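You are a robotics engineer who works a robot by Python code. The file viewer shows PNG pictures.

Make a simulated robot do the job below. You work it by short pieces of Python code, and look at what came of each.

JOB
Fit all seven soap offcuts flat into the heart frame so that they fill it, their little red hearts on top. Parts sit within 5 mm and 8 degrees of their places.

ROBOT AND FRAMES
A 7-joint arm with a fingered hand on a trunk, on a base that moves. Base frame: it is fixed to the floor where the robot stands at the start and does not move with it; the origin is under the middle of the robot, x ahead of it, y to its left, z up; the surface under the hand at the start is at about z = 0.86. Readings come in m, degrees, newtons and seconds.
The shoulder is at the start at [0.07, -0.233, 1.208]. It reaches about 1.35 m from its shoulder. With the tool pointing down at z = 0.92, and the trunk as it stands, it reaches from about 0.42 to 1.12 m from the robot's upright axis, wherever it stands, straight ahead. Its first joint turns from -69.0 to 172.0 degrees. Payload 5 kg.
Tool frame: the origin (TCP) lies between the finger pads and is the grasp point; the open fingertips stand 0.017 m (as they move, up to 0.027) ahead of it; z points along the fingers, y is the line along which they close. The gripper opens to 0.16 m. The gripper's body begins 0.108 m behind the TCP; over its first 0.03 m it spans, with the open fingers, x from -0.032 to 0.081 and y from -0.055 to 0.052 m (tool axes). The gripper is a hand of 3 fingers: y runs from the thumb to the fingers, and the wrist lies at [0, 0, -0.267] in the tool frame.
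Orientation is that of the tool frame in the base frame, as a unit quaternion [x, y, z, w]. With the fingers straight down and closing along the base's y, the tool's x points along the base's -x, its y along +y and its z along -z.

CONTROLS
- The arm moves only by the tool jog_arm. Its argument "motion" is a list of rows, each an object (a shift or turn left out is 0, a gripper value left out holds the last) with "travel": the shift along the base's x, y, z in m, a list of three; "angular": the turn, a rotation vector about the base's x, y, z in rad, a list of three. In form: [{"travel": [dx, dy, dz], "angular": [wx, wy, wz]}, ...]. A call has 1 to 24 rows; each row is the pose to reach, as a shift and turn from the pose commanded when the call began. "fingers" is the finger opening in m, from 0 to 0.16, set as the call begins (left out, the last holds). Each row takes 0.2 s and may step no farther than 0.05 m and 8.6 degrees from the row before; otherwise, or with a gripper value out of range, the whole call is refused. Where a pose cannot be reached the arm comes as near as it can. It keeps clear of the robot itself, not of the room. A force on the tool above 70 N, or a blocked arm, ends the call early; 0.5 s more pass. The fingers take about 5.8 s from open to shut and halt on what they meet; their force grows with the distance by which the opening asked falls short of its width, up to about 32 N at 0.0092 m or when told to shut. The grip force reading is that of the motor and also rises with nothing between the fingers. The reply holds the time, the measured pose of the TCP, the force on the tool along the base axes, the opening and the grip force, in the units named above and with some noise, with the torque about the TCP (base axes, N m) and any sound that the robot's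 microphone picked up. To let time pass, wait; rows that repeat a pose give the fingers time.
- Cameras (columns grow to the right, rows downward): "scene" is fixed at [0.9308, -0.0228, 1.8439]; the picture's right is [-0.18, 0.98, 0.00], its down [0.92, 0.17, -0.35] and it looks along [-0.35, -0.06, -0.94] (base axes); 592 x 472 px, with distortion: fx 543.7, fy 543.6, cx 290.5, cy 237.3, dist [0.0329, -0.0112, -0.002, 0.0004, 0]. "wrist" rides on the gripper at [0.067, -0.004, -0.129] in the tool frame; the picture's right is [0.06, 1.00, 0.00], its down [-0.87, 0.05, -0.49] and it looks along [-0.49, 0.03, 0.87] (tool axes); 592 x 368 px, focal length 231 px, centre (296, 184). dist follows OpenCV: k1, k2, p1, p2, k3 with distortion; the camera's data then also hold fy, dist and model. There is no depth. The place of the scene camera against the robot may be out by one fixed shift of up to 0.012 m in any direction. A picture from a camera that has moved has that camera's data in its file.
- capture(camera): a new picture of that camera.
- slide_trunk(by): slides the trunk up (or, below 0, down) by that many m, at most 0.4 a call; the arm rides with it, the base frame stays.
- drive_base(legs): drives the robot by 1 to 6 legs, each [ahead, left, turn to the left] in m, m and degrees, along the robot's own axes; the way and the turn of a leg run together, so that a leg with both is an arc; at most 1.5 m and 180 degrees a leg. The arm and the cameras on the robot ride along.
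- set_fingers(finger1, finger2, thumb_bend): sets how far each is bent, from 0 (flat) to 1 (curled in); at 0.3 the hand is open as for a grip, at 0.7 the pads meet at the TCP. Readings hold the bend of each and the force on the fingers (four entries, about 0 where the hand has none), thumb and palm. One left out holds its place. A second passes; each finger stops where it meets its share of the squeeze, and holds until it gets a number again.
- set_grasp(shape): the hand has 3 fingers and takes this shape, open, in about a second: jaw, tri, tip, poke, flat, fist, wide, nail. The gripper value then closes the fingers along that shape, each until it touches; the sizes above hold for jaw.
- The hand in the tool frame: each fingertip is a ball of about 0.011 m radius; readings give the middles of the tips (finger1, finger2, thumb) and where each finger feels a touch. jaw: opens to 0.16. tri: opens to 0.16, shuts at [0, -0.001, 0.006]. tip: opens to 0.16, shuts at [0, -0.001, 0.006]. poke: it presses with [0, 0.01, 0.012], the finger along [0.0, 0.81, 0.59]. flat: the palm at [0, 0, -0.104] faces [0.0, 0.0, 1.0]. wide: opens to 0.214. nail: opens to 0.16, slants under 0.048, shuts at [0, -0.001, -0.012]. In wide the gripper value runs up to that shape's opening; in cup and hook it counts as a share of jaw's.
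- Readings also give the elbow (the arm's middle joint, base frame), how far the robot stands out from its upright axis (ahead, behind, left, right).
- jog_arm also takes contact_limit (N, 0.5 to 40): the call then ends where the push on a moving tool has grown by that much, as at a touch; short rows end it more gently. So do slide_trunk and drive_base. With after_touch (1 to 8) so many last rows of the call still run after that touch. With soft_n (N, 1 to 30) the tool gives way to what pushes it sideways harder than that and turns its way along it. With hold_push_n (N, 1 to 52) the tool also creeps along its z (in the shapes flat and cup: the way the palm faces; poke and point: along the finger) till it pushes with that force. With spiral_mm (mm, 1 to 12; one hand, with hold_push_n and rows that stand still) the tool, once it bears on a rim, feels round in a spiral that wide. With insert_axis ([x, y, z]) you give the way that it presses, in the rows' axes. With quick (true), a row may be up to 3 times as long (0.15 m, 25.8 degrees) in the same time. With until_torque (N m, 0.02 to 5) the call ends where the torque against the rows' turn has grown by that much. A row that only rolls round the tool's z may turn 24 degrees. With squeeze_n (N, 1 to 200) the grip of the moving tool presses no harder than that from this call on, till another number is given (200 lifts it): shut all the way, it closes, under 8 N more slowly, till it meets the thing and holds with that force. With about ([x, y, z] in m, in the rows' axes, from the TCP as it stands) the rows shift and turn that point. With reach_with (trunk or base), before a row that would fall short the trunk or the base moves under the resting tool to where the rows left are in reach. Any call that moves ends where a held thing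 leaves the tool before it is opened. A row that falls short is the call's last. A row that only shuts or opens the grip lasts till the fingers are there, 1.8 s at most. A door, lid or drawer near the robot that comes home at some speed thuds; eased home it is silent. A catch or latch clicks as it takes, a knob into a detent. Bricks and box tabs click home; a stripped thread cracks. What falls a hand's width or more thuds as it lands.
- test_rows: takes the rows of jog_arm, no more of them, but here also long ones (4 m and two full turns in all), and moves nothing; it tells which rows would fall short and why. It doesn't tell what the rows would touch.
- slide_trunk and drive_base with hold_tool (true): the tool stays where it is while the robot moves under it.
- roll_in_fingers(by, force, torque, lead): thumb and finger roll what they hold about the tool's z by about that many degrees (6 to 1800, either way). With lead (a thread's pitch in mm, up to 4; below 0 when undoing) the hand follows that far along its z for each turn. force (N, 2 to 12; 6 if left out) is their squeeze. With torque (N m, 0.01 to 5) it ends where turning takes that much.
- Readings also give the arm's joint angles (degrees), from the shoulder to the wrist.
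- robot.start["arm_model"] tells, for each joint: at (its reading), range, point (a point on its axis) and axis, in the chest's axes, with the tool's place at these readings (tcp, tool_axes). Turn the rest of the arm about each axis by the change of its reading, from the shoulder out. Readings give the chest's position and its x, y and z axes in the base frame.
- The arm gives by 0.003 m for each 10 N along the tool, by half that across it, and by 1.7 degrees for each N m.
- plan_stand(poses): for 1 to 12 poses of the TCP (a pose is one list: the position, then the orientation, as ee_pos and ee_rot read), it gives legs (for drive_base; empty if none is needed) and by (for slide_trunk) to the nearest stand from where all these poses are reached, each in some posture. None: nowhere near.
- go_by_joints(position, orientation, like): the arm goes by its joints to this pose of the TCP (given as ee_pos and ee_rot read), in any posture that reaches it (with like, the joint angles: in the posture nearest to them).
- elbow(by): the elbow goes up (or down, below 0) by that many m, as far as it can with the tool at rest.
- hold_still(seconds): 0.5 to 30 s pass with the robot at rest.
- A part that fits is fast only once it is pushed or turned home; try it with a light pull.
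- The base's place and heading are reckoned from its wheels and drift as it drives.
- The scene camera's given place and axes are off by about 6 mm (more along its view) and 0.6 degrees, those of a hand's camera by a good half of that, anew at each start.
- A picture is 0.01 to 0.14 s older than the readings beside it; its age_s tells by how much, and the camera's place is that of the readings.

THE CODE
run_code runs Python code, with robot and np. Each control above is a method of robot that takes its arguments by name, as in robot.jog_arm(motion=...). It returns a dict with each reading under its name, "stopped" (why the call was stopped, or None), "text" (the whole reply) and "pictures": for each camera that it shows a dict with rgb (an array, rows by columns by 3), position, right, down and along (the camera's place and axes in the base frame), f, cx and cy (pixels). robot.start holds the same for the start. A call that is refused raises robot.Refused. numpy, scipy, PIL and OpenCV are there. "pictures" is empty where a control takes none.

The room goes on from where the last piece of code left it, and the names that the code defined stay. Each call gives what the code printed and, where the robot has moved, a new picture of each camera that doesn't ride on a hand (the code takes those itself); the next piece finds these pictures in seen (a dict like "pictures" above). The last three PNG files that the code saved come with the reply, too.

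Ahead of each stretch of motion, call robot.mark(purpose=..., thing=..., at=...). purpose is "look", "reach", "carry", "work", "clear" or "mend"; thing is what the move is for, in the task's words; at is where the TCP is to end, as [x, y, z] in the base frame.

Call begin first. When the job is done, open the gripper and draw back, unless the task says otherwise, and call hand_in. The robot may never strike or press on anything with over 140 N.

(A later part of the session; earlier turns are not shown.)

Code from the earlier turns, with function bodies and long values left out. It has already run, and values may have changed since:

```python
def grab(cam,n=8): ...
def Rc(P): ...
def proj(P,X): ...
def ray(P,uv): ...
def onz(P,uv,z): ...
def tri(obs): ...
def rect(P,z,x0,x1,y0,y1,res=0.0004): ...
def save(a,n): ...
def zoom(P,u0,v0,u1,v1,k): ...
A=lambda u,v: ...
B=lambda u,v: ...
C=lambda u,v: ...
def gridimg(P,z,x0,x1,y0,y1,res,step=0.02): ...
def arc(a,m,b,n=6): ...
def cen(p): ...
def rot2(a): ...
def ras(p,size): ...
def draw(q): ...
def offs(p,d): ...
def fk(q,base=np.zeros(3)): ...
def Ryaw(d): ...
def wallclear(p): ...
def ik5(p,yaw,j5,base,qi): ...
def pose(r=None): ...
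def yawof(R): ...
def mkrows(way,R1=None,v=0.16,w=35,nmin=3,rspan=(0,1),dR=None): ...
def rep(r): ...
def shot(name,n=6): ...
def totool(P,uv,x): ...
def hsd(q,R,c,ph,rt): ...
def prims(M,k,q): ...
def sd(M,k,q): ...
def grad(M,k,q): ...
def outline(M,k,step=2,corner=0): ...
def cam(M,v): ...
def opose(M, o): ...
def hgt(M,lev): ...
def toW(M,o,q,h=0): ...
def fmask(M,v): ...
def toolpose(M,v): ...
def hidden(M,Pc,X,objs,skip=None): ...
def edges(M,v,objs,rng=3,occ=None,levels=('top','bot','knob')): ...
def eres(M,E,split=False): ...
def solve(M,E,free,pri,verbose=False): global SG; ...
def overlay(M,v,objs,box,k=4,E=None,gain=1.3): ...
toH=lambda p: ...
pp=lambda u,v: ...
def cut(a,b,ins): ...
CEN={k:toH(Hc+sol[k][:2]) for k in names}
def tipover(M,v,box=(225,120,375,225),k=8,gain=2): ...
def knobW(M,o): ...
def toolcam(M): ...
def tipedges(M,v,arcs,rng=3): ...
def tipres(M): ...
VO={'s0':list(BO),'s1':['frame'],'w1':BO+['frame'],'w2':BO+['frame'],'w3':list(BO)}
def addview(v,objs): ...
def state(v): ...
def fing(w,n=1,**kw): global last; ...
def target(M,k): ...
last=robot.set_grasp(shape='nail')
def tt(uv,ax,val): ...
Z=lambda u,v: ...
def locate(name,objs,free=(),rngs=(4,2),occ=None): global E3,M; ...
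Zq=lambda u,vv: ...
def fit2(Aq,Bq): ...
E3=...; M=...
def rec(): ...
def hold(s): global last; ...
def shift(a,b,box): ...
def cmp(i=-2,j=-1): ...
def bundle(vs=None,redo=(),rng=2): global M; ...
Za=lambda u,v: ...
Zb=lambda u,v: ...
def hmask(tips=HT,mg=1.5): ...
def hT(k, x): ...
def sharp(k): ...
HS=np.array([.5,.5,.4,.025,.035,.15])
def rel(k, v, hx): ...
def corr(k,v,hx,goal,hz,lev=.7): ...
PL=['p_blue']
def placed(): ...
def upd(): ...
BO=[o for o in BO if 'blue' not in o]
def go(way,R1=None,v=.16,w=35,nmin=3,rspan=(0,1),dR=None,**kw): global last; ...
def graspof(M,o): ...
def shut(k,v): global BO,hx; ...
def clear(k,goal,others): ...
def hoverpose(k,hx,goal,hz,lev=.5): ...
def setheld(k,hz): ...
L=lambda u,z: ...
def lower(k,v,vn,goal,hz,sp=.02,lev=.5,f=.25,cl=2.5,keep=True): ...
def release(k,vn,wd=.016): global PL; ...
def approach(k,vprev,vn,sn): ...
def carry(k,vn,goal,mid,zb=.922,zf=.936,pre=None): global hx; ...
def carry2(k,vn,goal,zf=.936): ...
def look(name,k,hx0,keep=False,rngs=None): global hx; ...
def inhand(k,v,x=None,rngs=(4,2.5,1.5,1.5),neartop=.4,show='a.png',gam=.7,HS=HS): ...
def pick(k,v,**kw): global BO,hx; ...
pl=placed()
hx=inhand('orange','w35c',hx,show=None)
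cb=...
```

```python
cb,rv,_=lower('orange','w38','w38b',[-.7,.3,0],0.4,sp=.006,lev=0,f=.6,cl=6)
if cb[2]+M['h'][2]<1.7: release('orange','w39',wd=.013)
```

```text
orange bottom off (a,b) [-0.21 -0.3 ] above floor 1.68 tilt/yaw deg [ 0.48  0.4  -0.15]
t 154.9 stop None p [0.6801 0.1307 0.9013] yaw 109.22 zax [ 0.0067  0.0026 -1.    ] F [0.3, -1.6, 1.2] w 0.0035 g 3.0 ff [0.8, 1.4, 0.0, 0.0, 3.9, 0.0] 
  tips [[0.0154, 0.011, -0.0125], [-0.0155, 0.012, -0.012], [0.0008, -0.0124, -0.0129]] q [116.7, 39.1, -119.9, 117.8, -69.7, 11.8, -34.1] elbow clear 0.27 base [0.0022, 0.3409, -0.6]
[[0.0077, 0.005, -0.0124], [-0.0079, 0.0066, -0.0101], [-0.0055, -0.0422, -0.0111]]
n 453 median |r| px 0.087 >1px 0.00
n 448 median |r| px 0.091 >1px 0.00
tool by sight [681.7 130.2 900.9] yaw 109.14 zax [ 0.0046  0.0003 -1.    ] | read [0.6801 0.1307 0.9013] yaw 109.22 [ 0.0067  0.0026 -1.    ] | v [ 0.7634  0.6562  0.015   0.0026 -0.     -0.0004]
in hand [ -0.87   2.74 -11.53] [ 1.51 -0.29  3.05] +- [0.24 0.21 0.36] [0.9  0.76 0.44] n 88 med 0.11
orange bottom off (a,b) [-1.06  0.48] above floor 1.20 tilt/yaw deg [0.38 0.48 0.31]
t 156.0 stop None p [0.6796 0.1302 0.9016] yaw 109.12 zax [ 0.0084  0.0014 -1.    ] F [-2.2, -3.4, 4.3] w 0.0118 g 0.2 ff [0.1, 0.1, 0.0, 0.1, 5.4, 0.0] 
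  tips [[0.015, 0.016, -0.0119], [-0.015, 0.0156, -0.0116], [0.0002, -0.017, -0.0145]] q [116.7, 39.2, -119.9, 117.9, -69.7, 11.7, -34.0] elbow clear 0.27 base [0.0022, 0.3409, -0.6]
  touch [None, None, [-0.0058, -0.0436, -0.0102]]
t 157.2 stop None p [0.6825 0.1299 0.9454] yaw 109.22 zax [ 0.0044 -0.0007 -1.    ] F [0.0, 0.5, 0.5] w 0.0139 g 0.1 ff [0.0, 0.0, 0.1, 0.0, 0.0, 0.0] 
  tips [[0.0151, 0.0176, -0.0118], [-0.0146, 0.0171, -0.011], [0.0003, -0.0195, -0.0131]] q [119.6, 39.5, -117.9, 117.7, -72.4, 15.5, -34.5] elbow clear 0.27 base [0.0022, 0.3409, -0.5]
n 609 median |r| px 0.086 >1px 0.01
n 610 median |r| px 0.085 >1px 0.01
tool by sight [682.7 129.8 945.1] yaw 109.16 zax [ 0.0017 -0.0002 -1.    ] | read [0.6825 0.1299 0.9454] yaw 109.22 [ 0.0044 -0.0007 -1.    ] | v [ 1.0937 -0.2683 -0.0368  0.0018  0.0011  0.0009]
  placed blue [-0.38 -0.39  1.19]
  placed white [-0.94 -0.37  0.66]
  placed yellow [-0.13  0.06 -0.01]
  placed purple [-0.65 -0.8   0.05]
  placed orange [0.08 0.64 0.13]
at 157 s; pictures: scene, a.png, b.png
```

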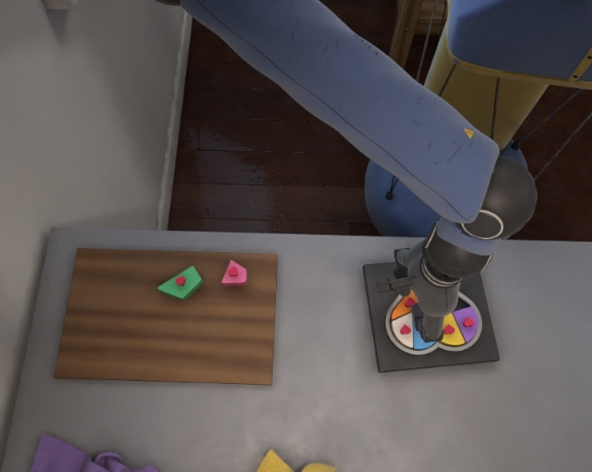

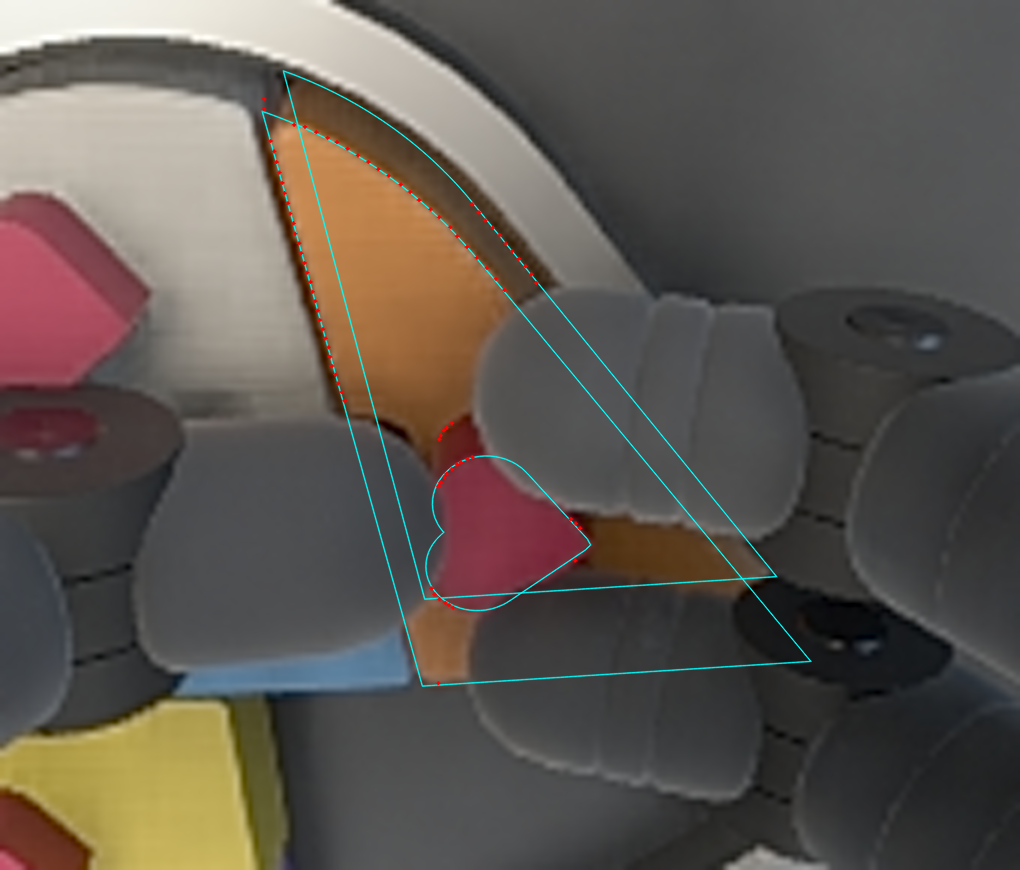

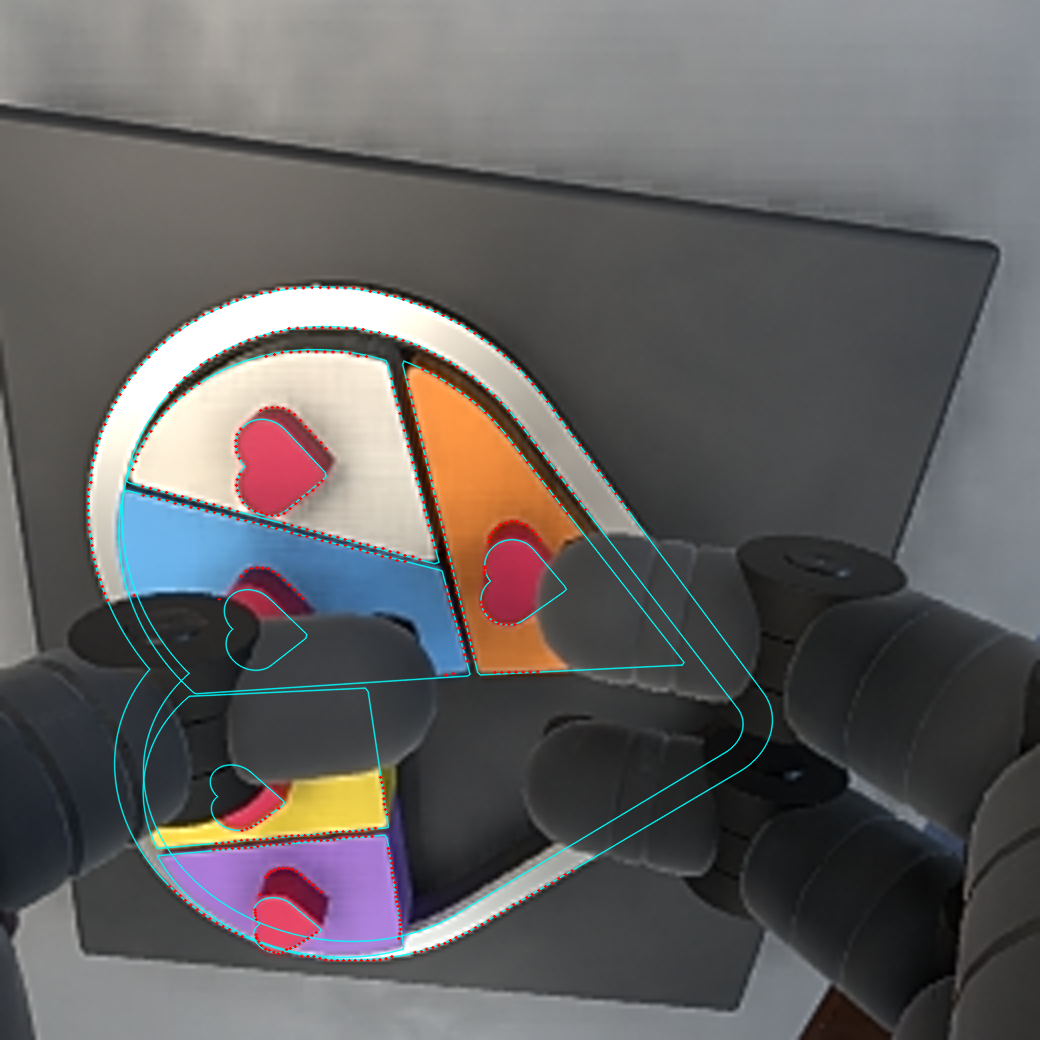

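```python
approach('green','w39','w40','s8')
```

```text
tool by sight [682.7 129.8 945.1] yaw 109.16 zax [ 0.0017 -0.0002 -1.    ] | read [0.6825 0.1299 0.9454] yaw 109.22 [ 0.0044 -0.0007 -1.    ] | v [ 1.0937 -0.2683 -0.0368  0.0018  0.0011  0.0009]
t 162.4 stop None p [ 0.7017 -0.2808  0.9278] yaw -55.79 zax [-0.0079  0.0064 -0.9999] F [0.2, 0.0, 0.3] w 0.0139 g 0.0 ff [0.0, 0.1, 0.0, 0.0, 0.0, 0.0] 
  tips [[0.0151, 0.0176, -0.0118], [-0.0146, 0.0171, -0.011], [0.0003, -0.0195, -0.0131]] q [123.9, 66.3, -127.0, 96.2, -83.4, 12.5, 81.8] elbow clear 0.12 base [0.0022, 0.3409, -0.6]
n 170 median |r| px 0.106 >1px 0.00
n 167 median |r| px 0.110 >1px 0.00
tool by sight [ 702.5 -280.5  927.2] yaw -55.93 zax [-0.0068  0.0051 -1.    ] | read [ 0.7017 -0.2808  0.9278] yaw -55.79 [-0.0079  0.0064 -0.9999] | v [-0.5595 -0.2378  0.3872 -0.0003  0.0012 -0.0022]
n 12584 median |r| px 0.071 >1px 0.00
  z [887.6267 893.0706 900.7594] [0.457 0.44  0.44 ]
  cw [ 3.458   1.5402 -1.4001 -0.0027  0.0008  0.0016] [0.167 0.2   0.371 0.001 0.001 0.001]
  heart [45.9032 31.0195  0.7872  8.5174] [0.043 0.032 0.    0.094]
  wall [6.714] [0.029]
  gap [2.6687 0.6932] [0.063 0.033]
  h [18.7748 10.5638 11.0694] [  0.058   0.083 100.   ]
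  knob [5.1679 3.5697 0.7993] [0.042 0.057 0.002]
  bias [0.0257 0.094 ] [0.021 0.023]
  frame [700.5411 175.0967   3.4176] [0.171 0.179 0.001]
  tilt [ 0.0001 -0.001 ] [0.001 0.001]
  placed blue [-0.38 -0.45  1.19]
  placed white [-0.95 -0.4   0.66]
  placed yellow [-0.15  0.01  0.  ]
  placed purple [-0.66 -0.87  0.07]
  placed orange [0.08 0.63 0.11]
at 162 s; pictures: scene, a.png
```

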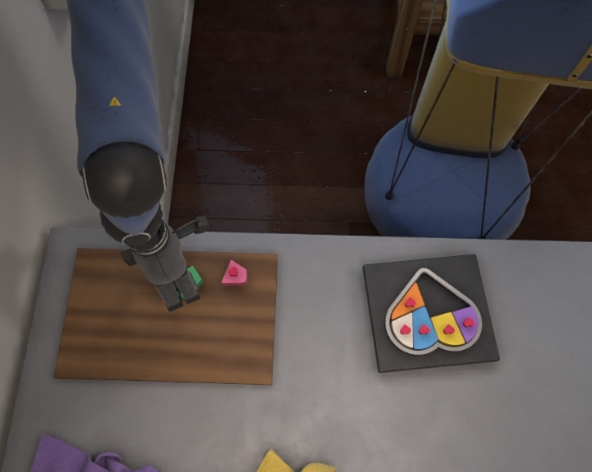

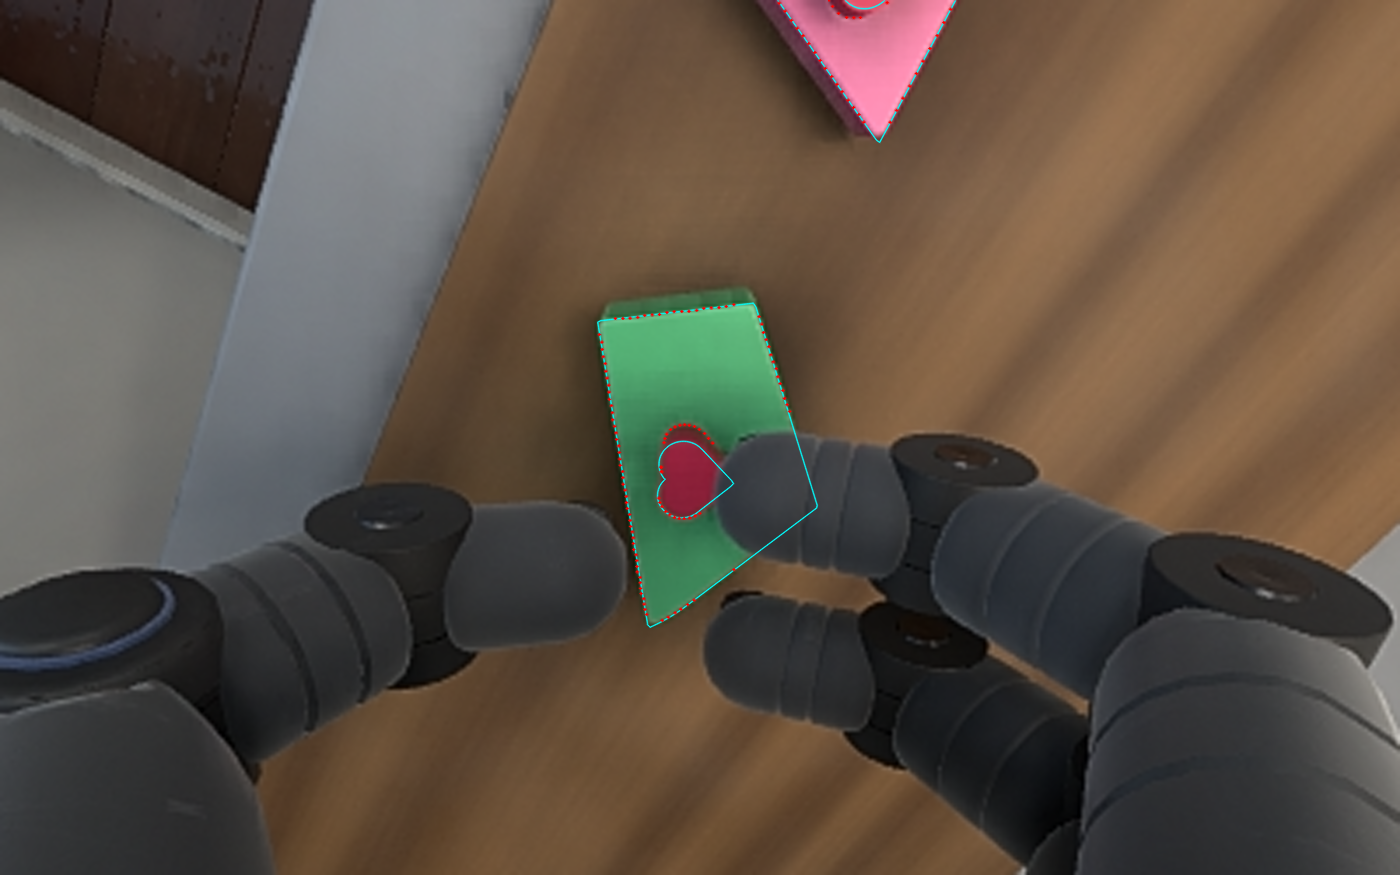

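```python
pick('green','w40',fingers=.0095)
pl=placed()
for gl in ([0,0,0],[.3,0,0],[.3,-.3,0],[-.6,0,0]): print(gl,clear('green',np.array(gl),pl))
```

```text
tool by sight [ 702.5 -280.4  927.3] yaw -55.93 zax [-0.0068  0.005  -1.    ] | read [ 0.7017 -0.2808  0.9278] yaw -55.79 [-0.0079  0.0064 -0.9999] | v [-0.4963 -0.2264  0.2992 -0.0003  0.0011 -0.0022]
d [ 0.00085169 -0.00006271 -0.04221975]
t 165.6 stop stopped in row 11: the force on the tool changed by as much as was asked; the commanded pose now lies on the row's line, as far along as the tool got p [ 0.7033 -0.2783  0.8878] yaw -55.79 zax [ 0.0018 -0.0009 -1.    ] F [0.4, 0.4, 0.7] w 0.0097 g 0.0 ff [0.4, 0.0, 0.0, 0.0, 0.1, 0.2] 
  tips [[0.0155, 0.0155, -0.0108], [-0.0148, 0.0164, -0.0124], [0.0008, -0.0165, -0.0133]] q [120.3, 66.9, -126.8, 96.9, -80.2, 10.0, 82.5] elbow clear 0.12 base [0.0022, 0.3409, -0.5]
[[0.0147, 0.0151, -0.0008], None, None]
n 147 median |r| px 0.213 >1px 0.00
n 146 median |r| px 0.219 >1px 0.00
tool by sight [ 703.1 -279.8  887.4] yaw -55.83 zax [ 0.0014 -0.0016 -1.    ] | read [ 0.7033 -0.2783  0.8878] yaw -55.79 [ 0.0018 -0.0009 -1.    ] | v [-0.0517  0.205   0.1167  0.0007  0.0008 -0.0005]
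grasp error [-0.3  0.7 -0.1]
t 167.2 stop None p [ 0.7017 -0.2794  0.8854] yaw -55.79 zax [ 0.0018 -0.0009 -1.    ] F [-0.3, 0.3, 3.2] w 0.0024 g 3.3 ff [1.7, 2.9, 0.0, 0.0, 3.7, 0.0] 
  tips [[0.0148, 0.0094, -0.0123], [-0.0158, 0.0105, -0.012], [-0.0003, -0.014, -0.0132]] q [120.2, 66.9, -126.7, 96.8, -80.1, 9.9, 82.5] elbow clear 0.12 base [0.0022, 0.3409, -0.5]
  touch [[0.0099, 0.0062, -0.0094], [-0.012, 0.009, -0.0057], [0.0002, -0.006, -0.0084]]
in hand [ -0.52   1.65 -11.77] [-0.1   0.31  0.15] +- [0.16 0.21 0.27] [1.12 0.46 0.35] n 127 med 0.11
t 168.1 stop None p [ 0.7021 -0.2799  0.8964] yaw -55.79 zax [ 0.0018 -0.0009 -1.    ] F [-0.1, -0.2, -0.1] w 0.0021 g 3.2 ff [1.2, 1.2, 0.1, 0.1, 2.4, 0.1] 
  tips [[0.0148, 0.0094, -0.0123], [-0.0145, 0.0114, -0.0121], [-0.0002, -0.0122, -0.0123]] q [120.8, 66.9, -126.3, 96.8, -81.1, 10.2, 82.4] elbow clear 0.12 base [0.0022, 0.3409, -0.6]
[[0.0076, 0.0048, -0.011], [-0.0085, 0.0043, -0.0116], [-0.0001, -0.0037, -0.0111]]
in hand [ -0.54   1.83 -11.63] [0.92 0.95 0.72] +- [0.15 0.2  0.27] [1.15 0.46 0.36] n 128 med 0.11
  placed blue [-0.38 -0.45  1.19]
  placed white [-0.95 -0.4   0.66]
  placed yellow [-0.15  0.01  0.  ]
  placed purple [-0.66 -0.87  0.07]
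  placed orange [0.08 0.63 0.11]
[0, 0, 0] {'wall': 0.92, 'blue': 1.36, 'yellow': 1.53, 'purple': 2.17, 'orange': 1.97}
[0.3, 0, 0] {'wall': 0.71, 'blue': 1.41, 'yellow': 1.82, 'purple': 2.46, 'orange': 2.02}
[0.3, -0.3, 0] {'wall': 0.49, 'blue': 1.71, 'yellow': 1.77, 'purple': 2.41, 'orange': 2.32}
[-0.6, 0, 0] {'wall': 1.22, 'blue': 1.25, 'yellow': 0.94, 'purple': 1.58, 'orange': 1.87}
at 168 s; pictures: scene, b.png, a.png
```

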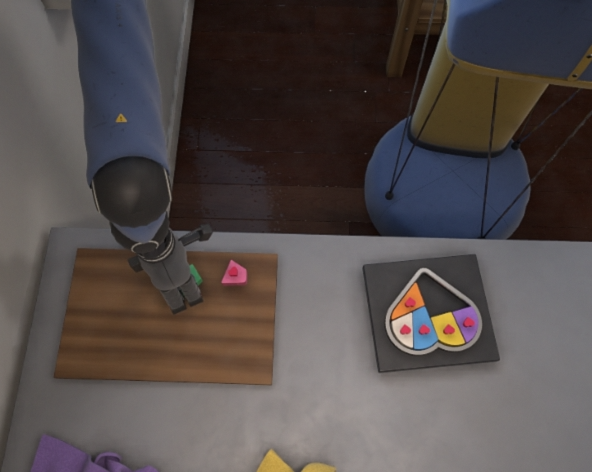

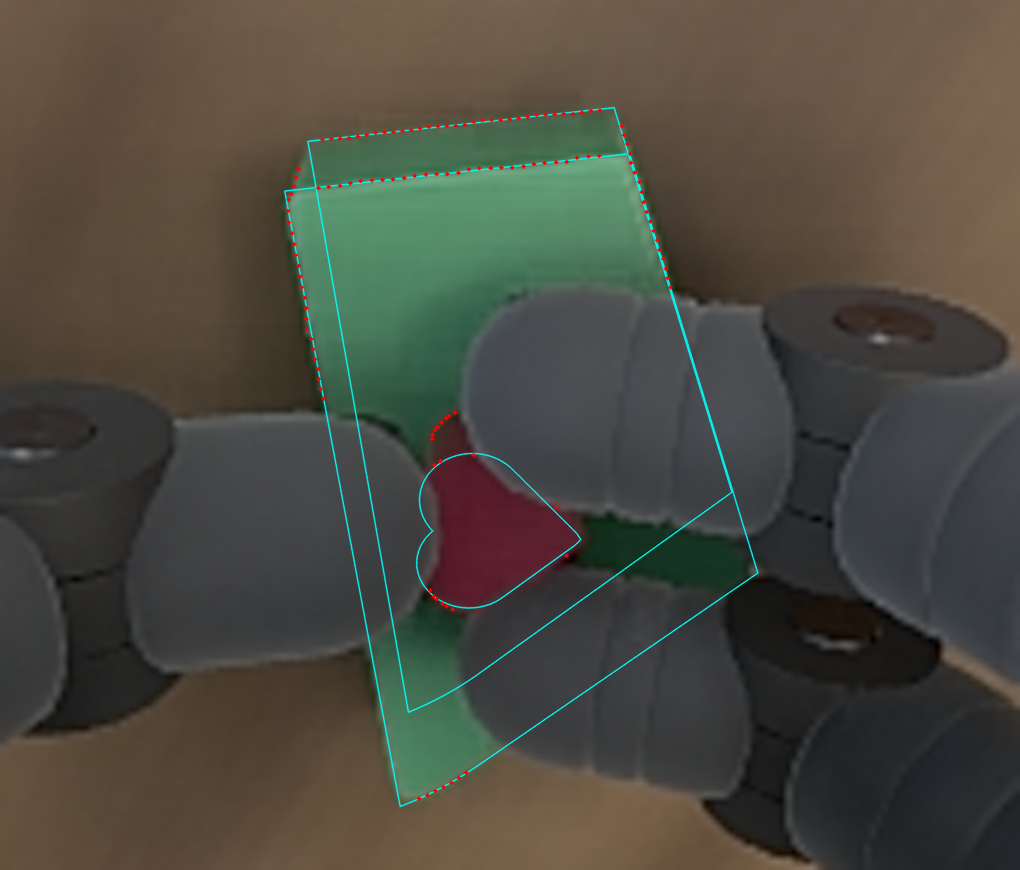

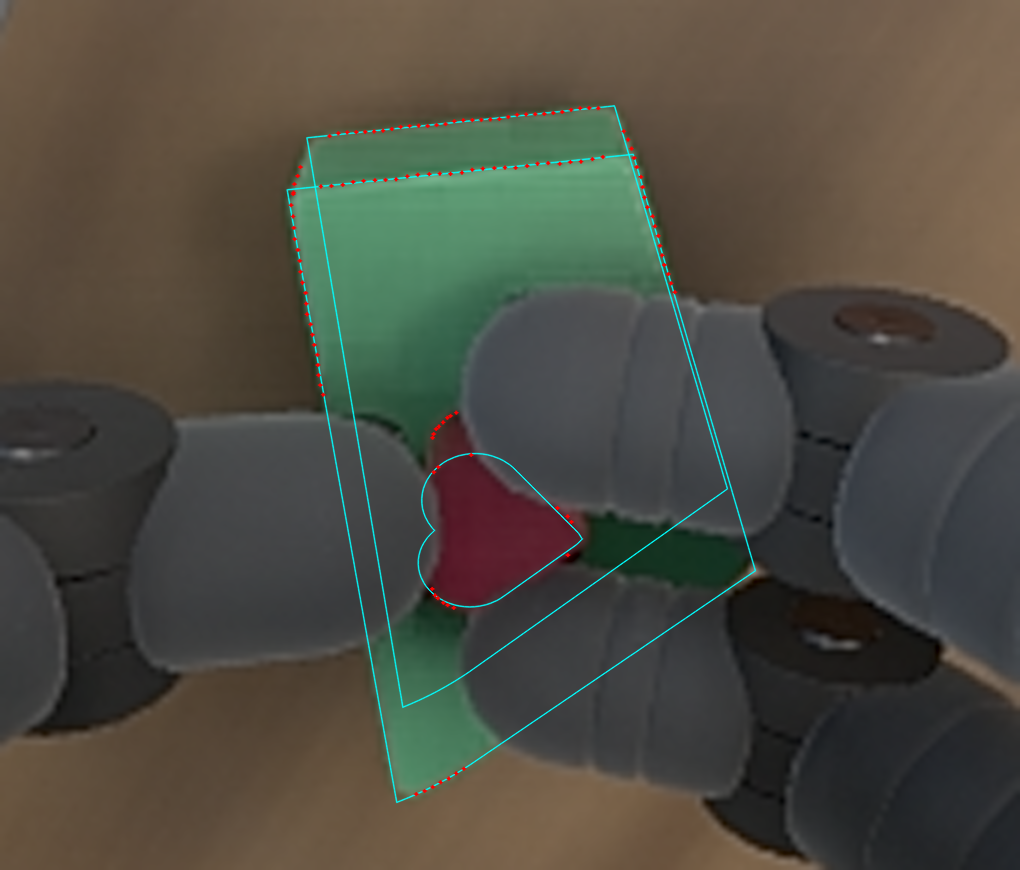

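```python
carry('green','w41',[-.1,0,0],[.722,-.055],zb=.921,pre=[.742,-.21])
```

```text
t 173.2 stop None p [ 0.721  -0.0552  0.9216] yaw 25.40 zax [ 0.0072 -0.0045 -1.    ] F [-0.2, -0.3, 0.3] w 0.002 g 3.1 ff [1.1, 1.2, 0.1, 0.1, 2.1, 0.0] 
  tips [[0.0148, 0.0094, -0.0123], [-0.0153, 0.0115, -0.0118], [-0.0002, -0.0143, -0.0132]] q [120.8, 52.1, -124.8, 108.9, -75.0, 13.6, 27.2] elbow clear 0.19 base [0.0022, 0.3409, -0.6]
[[0.0073, 0.0051, -0.0106], [-0.0095, 0.005, -0.0104], [-0.0001, -0.0035, -0.0109]]
in hand [ -0.59   1.58 -11.35] [-0.04  0.25  1.14] +- [0.19 0.21 0.26] [1.13 0.51 0.36] n 128 med 0.18
t 178.5 stop None p [0.6693 0.1909 0.9228] yaw 106.99 zax [-0.0012 -0.0016 -1.    ] F [-0.2, -0.4, -1.0] w 0.002 g 3.2 ff [1.0, 1.2, 0.0, 0.0, 2.1, 0.0] 
  tips [[0.0148, 0.0094, -0.0123], [-0.0153, 0.0115, -0.0118], [-0.0002, -0.0143, -0.0132]] q [119.6, 32.8, -120.5, 118.7, -66.9, 15.1, -25.1] elbow clear 0.32 base [0.0022, 0.3409, -0.5]
[[0.0071, 0.0047, -0.0103], [-0.0095, 0.0047, -0.0094], [0.0002, -0.004, -0.0103]]
n 498 median |r| px 0.129 >1px 0.07
n 472 median |r| px 0.111 >1px 0.01
tool by sight [670.5 190.9 922.8] yaw 106.75 zax [-0.0044 -0.0001 -1.    ] | read [0.6693 0.1909 0.9228] yaw 106.99 [-0.0012 -0.0016 -1.    ] | v [ 0.6433  0.7356 -0.5565  0.0005 -0.0014  0.0011]
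in hand [ -0.46   1.57 -11.43] [0.21 0.15 1.18] +- [0.16 0.19 0.26] [1.08 0.46 0.35] n 131 med 0.19
green bottom off (a,b) [-1.55  0.25] above floor 22.99 tilt/yaw deg [ 0.08 -0.09 -0.25]
at 178 s; pictures: scene, a.png, b.png
```

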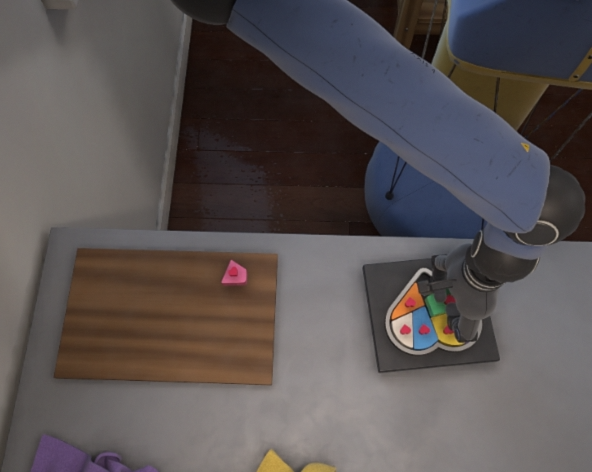

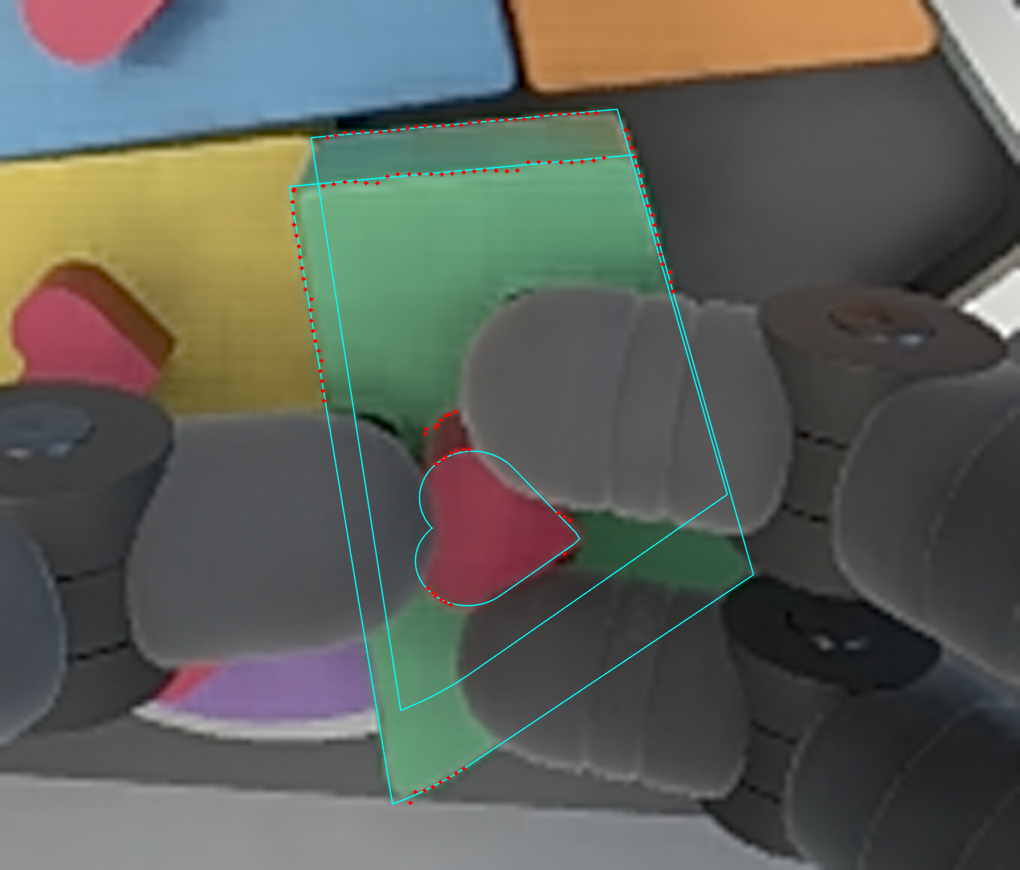

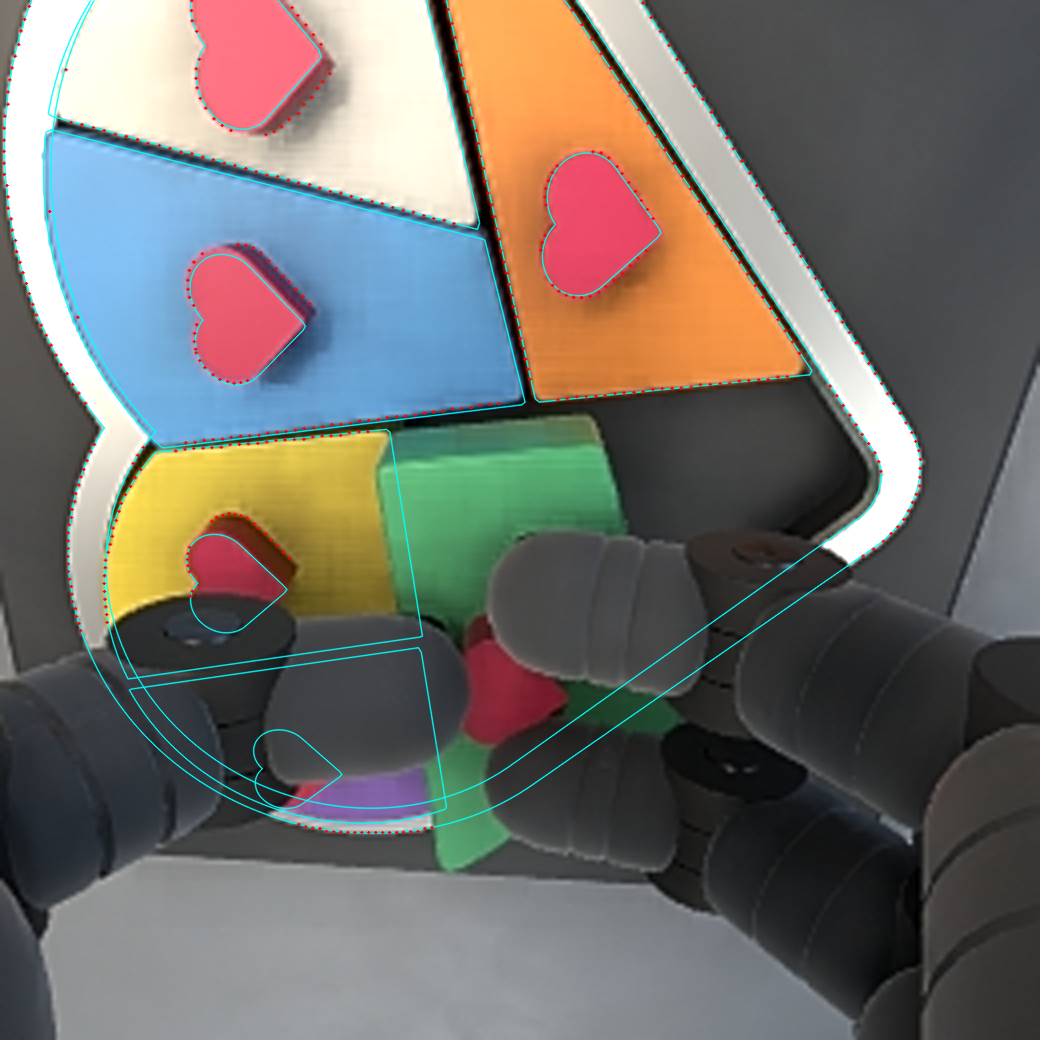

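```python
VO['w41']=['frame']+PL;bundle(redo=['w41']);upd();pl=placed()
cb,rv,_=lower('green','w41','w42',[-.2,.1,0],20.3,sp=.008,lev=0,f=.6)
c=clear('green',np.r_[cb[:2]-CEN['green'],np.degrees(rv[2])],pl);print(c)
if min(v for k_,v in c.items() if k_!='wall')>.7 and not last['stopped']:
    cb,rv,_=lower('green','w42','w43',[-.5,.35,0],4.8,sp=.015,lev=0,f=.45)
    print(clear('green',np.r_[cb[:2]-CEN['green'],np.degrees(rv[2])],pl))
```

```text
n 13199 median |r| px 0.072 >1px 0.00
  z [887.5937 893.05   900.7553] [0.454 0.436 0.435]
  cw [ 3.4829  1.5857 -1.3843 -0.0025  0.0007  0.0016] [0.161 0.198 0.367 0.001 0.001 0.001]
  heart [45.903  31.0336  0.7872  8.4967] [0.041 0.031 0.    0.091]
  wall [6.7444] [0.028]
  gap [2.5842 0.7135] [0.058 0.03 ]
  h [18.7507 10.5653 11.0861] [  0.057   0.079 100.   ]
  knob [5.1797 3.5774 0.7993] [0.039 0.052 0.002]
  bias [0.0026 0.0814] [0.02  0.023]
  frame [700.5487 175.1224   3.4175] [0.168 0.175 0.001]
  tilt [-0.0001 -0.001 ] [0.001 0.001]
  placed blue [-0.59 -0.17  1.64]
  placed white [-0.93 -0.48  0.71]
  placed yellow [-0.04 -0.02  0.04]
  placed purple [-0.59 -0.74  0.06]
  placed orange [-0.04  0.67  0.15]
green bottom off (a,b) [-1.59  0.41] above floor 22.98 tilt/yaw deg [ 0.03 -0.11 -0.18]
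t 179.3 stop None p [0.6685 0.1919 0.9199] yaw 106.99 zax [-0.0012 -0.0016 -1.    ] F [-0.6, 0.3, -0.6] w 0.002 g 3.8 ff [1.1, 1.2, 0.0, 0.0, 2.2, 0.0] 
  tips [[0.0148, 0.0094, -0.0123], [-0.0153, 0.0115, -0.0118], [-0.0002, -0.0143, -0.0132]] q [119.4, 32.8, -120.5, 118.8, -66.8, 14.9, -25.0] elbow clear 0.32 base [0.0022, 0.3409, -0.6]
[[0.0074, 0.0052, -0.0105], [-0.0085, 0.0048, -0.009], [-0.0002, -0.0036, -0.011]]
n 508 median |r| px 0.106 >1px 0.07
n 485 median |r| px 0.100 >1px 0.02
tool by sight [669.8 191.1 919.9] yaw 106.89 zax [-0.0056 -0.0006 -1.    ] | read [0.6685 0.1919 0.9199] yaw 106.99 [-0.0012 -0.0016 -1.    ] | v [ 0.6307  0.4653  0.445  -0.0003  0.0011 -0.0007]
in hand [ -0.54   1.5  -11.37] [ 0.11 -0.01  1.38] +- [0.16 0.19 0.26] [1.04 0.44 0.35] n 129 med 0.15
green bottom off (a,b) [-0.94 -0.03] above floor 20.14 tilt/yaw deg [ 0.07 -0.17 -0.1 ]
{'wall': 1.32, 'blue': 1.65, 'yellow': 0.52, 'purple': 1.12, 'orange': 1.93}
at 179 s; pictures: scene, a.png
```

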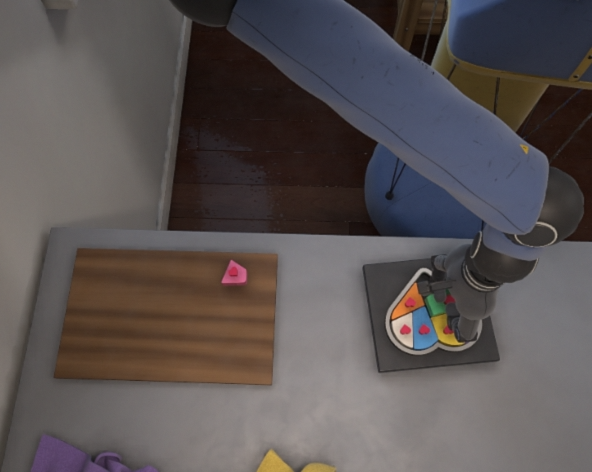

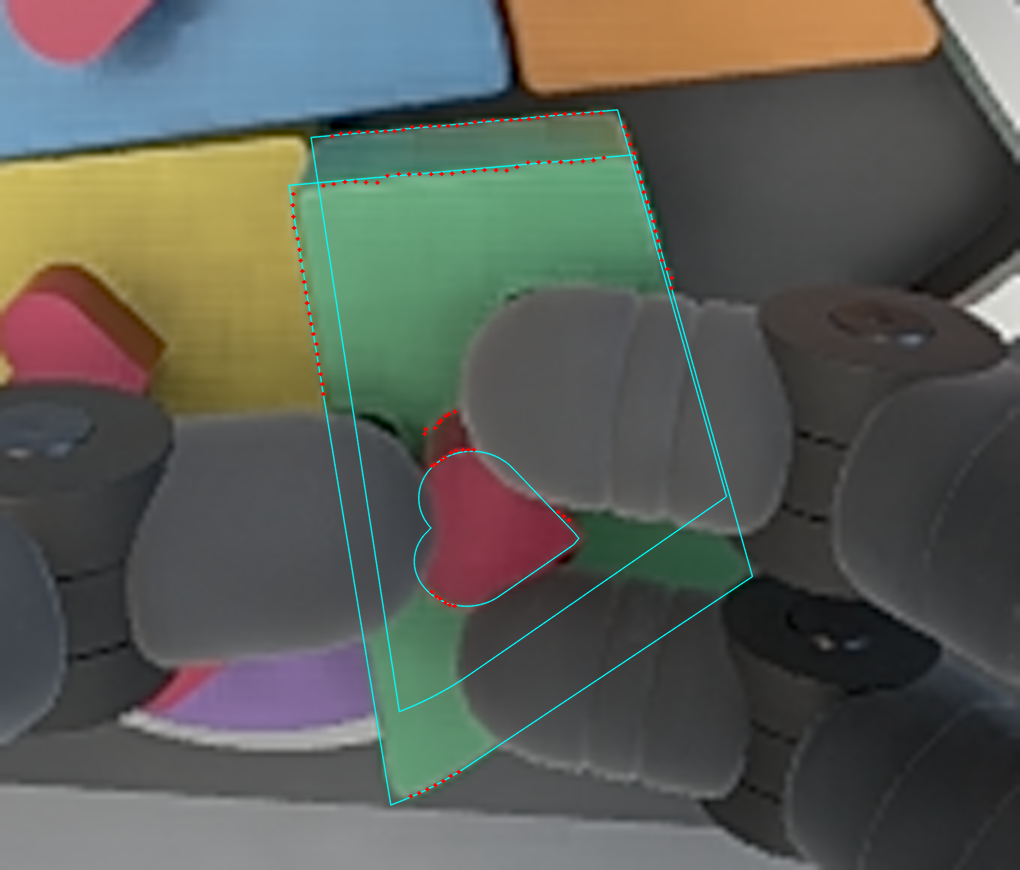

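```python
cb,rv,_=lower('green','w42','w43',[-.3,.4,0],4.8,sp=.012,lev=0,f=.0)
print(clear('green',np.r_[cb[:2]-CEN['green'],np.degrees(rv[2])],pl))
```

```text
green bottom off (a,b) [-0.94 -0.03] above floor 20.14 tilt/yaw deg [ 0.07 -0.17 -0.1 ]
t 181.3 stop None p [0.6687 0.1907 0.9045] yaw 106.99 zax [-0.0012 -0.0016 -1.    ] F [-0.9, 0.4, 0.1] w 0.002 g 3.2 ff [1.1, 1.2, 0.2, 0.0, 2.7, 0.1] 
  tips [[0.0148, 0.0094, -0.0123], [-0.0153, 0.0115, -0.0118], [-0.0002, -0.0143, -0.0132]] q [118.2, 32.8, -120.8, 118.8, -66.3, 13.5, -25.0] elbow clear 0.31 base [0.0022, 0.3409, -0.5]
[[0.0069, 0.0053, -0.0117], [-0.0093, 0.0047, -0.0095], [0.0003, -0.0041, -0.0106]]
n 466 median |r| px 0.108 >1px 0.04
n 471 median |r| px 0.106 >1px 0.03
tool by sight [668.9 190.  904.5] yaw 106.90 zax [-0.005  -0.0014 -1.    ] | read [0.6687 0.1907 0.9045] yaw 106.99 [-0.0012 -0.0016 -1.    ] | v [-1.1399 -0.2846 -0.3378 -0.0011 -0.0001  0.0011]
in hand [ -0.63   1.52 -11.24] [-0.08  0.4   1.33] +- [0.17 0.24 0.28] [1.23 0.62 0.5 ] n 95 med 0.15
green bottom off (a,b) [0.23 0.75] above floor 4.68 tilt/yaw deg [ 0.13 -0.15 -0.09]
{'wall': 1.18, 'blue': 1.13, 'yellow': 1.81, 'purple': 2.42, 'orange': 1.36}
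at 181 s; pictures: scene, a.png
```

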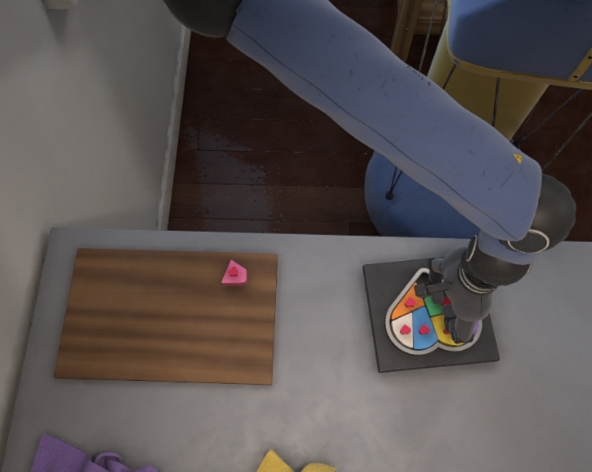

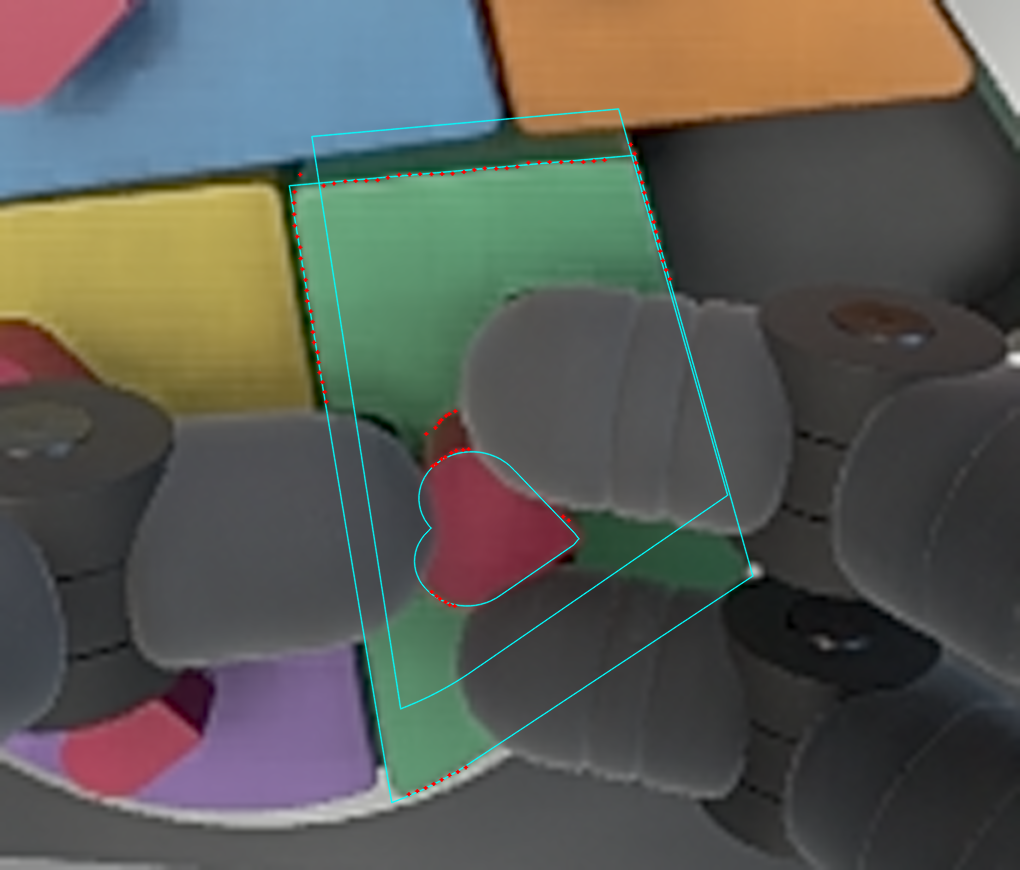

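```python
cb,rv,_=lower('green','w43','w44',[-.9,0,0],4.0,sp=.006,lev=0,f=.5,cl=5)
print(clear('green',np.r_[cb[:2]-CEN['green'],np.degrees(rv[2])],pl))
release('green','w45',wd=.0125)
```

```text
green bottom off (a,b) [0.23 0.75] above floor 4.68 tilt/yaw deg [ 0.13 -0.15 -0.09]
t 182.2 stop None p [0.6695 0.1912 0.9044] yaw 106.99 zax [-0.0012 -0.0016 -1.    ] F [-0.6, 0.1, 0.9] w 0.0019 g 3.5 ff [1.0, 1.3, 0.0, 0.0, 3.7, 0.0] 
  tips [[0.0148, 0.0094, -0.0123], [-0.0153, 0.0115, -0.0118], [-0.0002, -0.0143, -0.0132]] q [118.1, 32.7, -120.8, 118.7, -66.3, 13.4, -25.1] elbow clear 0.31 base [0.0022, 0.3409, -0.6]
[[0.0086, 0.0051, -0.0109], [-0.0085, 0.0053, -0.0106], [-0.0006, -0.0041, -0.011]]
n 490 median |r| px 0.120 >1px 0.07
n 480 median |r| px 0.116 >1px 0.04
tool by sight [670.1 190.9 904.4] yaw 106.93 zax [-0.0032  0.0001 -1.    ] | read [0.6695 0.1912 0.9044] yaw 106.99 [-0.0012 -0.0016 -1.    ] | v [ 1.2286 -0.1642  0.2024  0.0005  0.0011 -0.0018]
in hand [ -0.36   1.68 -11.62] [0.75 0.64 0.95] +- [0.19 0.22 0.27] [1.2  0.59 0.48] n 97 med 0.19
green bottom off (a,b) [-1.25  0.21] above floor 4.61 tilt/yaw deg [ 0.07 -0.02 -0.06]
{'wall': 1.67, 'blue': 1.37, 'yellow': 0.26, 'purple': 0.89, 'orange': 1.63}
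t 183.6 stop None p [0.6694 0.1912 0.9044] yaw 106.99 zax [-0.0012 -0.0016 -1.    ] F [-1.2, 0.4, 1.4] w 0.0123 g 0.1 ff [0.0, 0.1, 0.0, 0.0, 1.8, 0.1] 
  tips [[0.0153, 0.0154, -0.0108], [-0.0152, 0.0171, -0.0109], [0.0002, -0.0201, -0.0134]] q [118.1, 32.7, -120.8, 118.6, -66.3, 13.4, -25.1] elbow clear 0.31 base [0.0022, 0.3409, -0.6]
  touch [None, None, [0.0028, -0.0363, -0.0067]]
t 184.8 stop None p [0.6684 0.1906 0.9482] yaw 106.99 zax [-0.0012 -0.0016 -1.    ] F [0.5, 0.3, -0.3] w 0.0117 g 0.1 ff [0.0, 0.1, 0.0, 0.0, 0.0, 0.0] 
  tips [[0.0148, 0.0169, -0.0114], [-0.0152, 0.0171, -0.0109], [0.0001, -0.0191, -0.0131]] q [121.6, 33.0, -119.6, 118.7, -67.9, 17.4, -25.2] elbow clear 0.31 base [0.0022, 0.3409, -0.5]
n 666 median |r| px 0.092 >1px 0.02
n 686 median |r| px 0.090 >1px 0.01
tool by sight [669.8 190.9 948.7] yaw 106.96 zax [-0.0027  0.0014 -1.    ] | read [0.6684 0.1906 0.9482] yaw 106.99 [-0.0012 -0.0016 -1.    ] | v [-0.4726  0.88    1.2477 -0.0007 -0.0018  0.0011]
  placed blue [-0.54  0.05  1.07]
  placed white [-0.52 -0.59  0.82]
  placed yellow [-0.9  -0.04  0.4 ]
  placed purple [-0.74 -0.61  0.53]
  placed orange [0.08 0.61 0.18]
  placed green [-1.13 -0.22  0.52]
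at 185 s; pictures: scene, a.png, b.png
```

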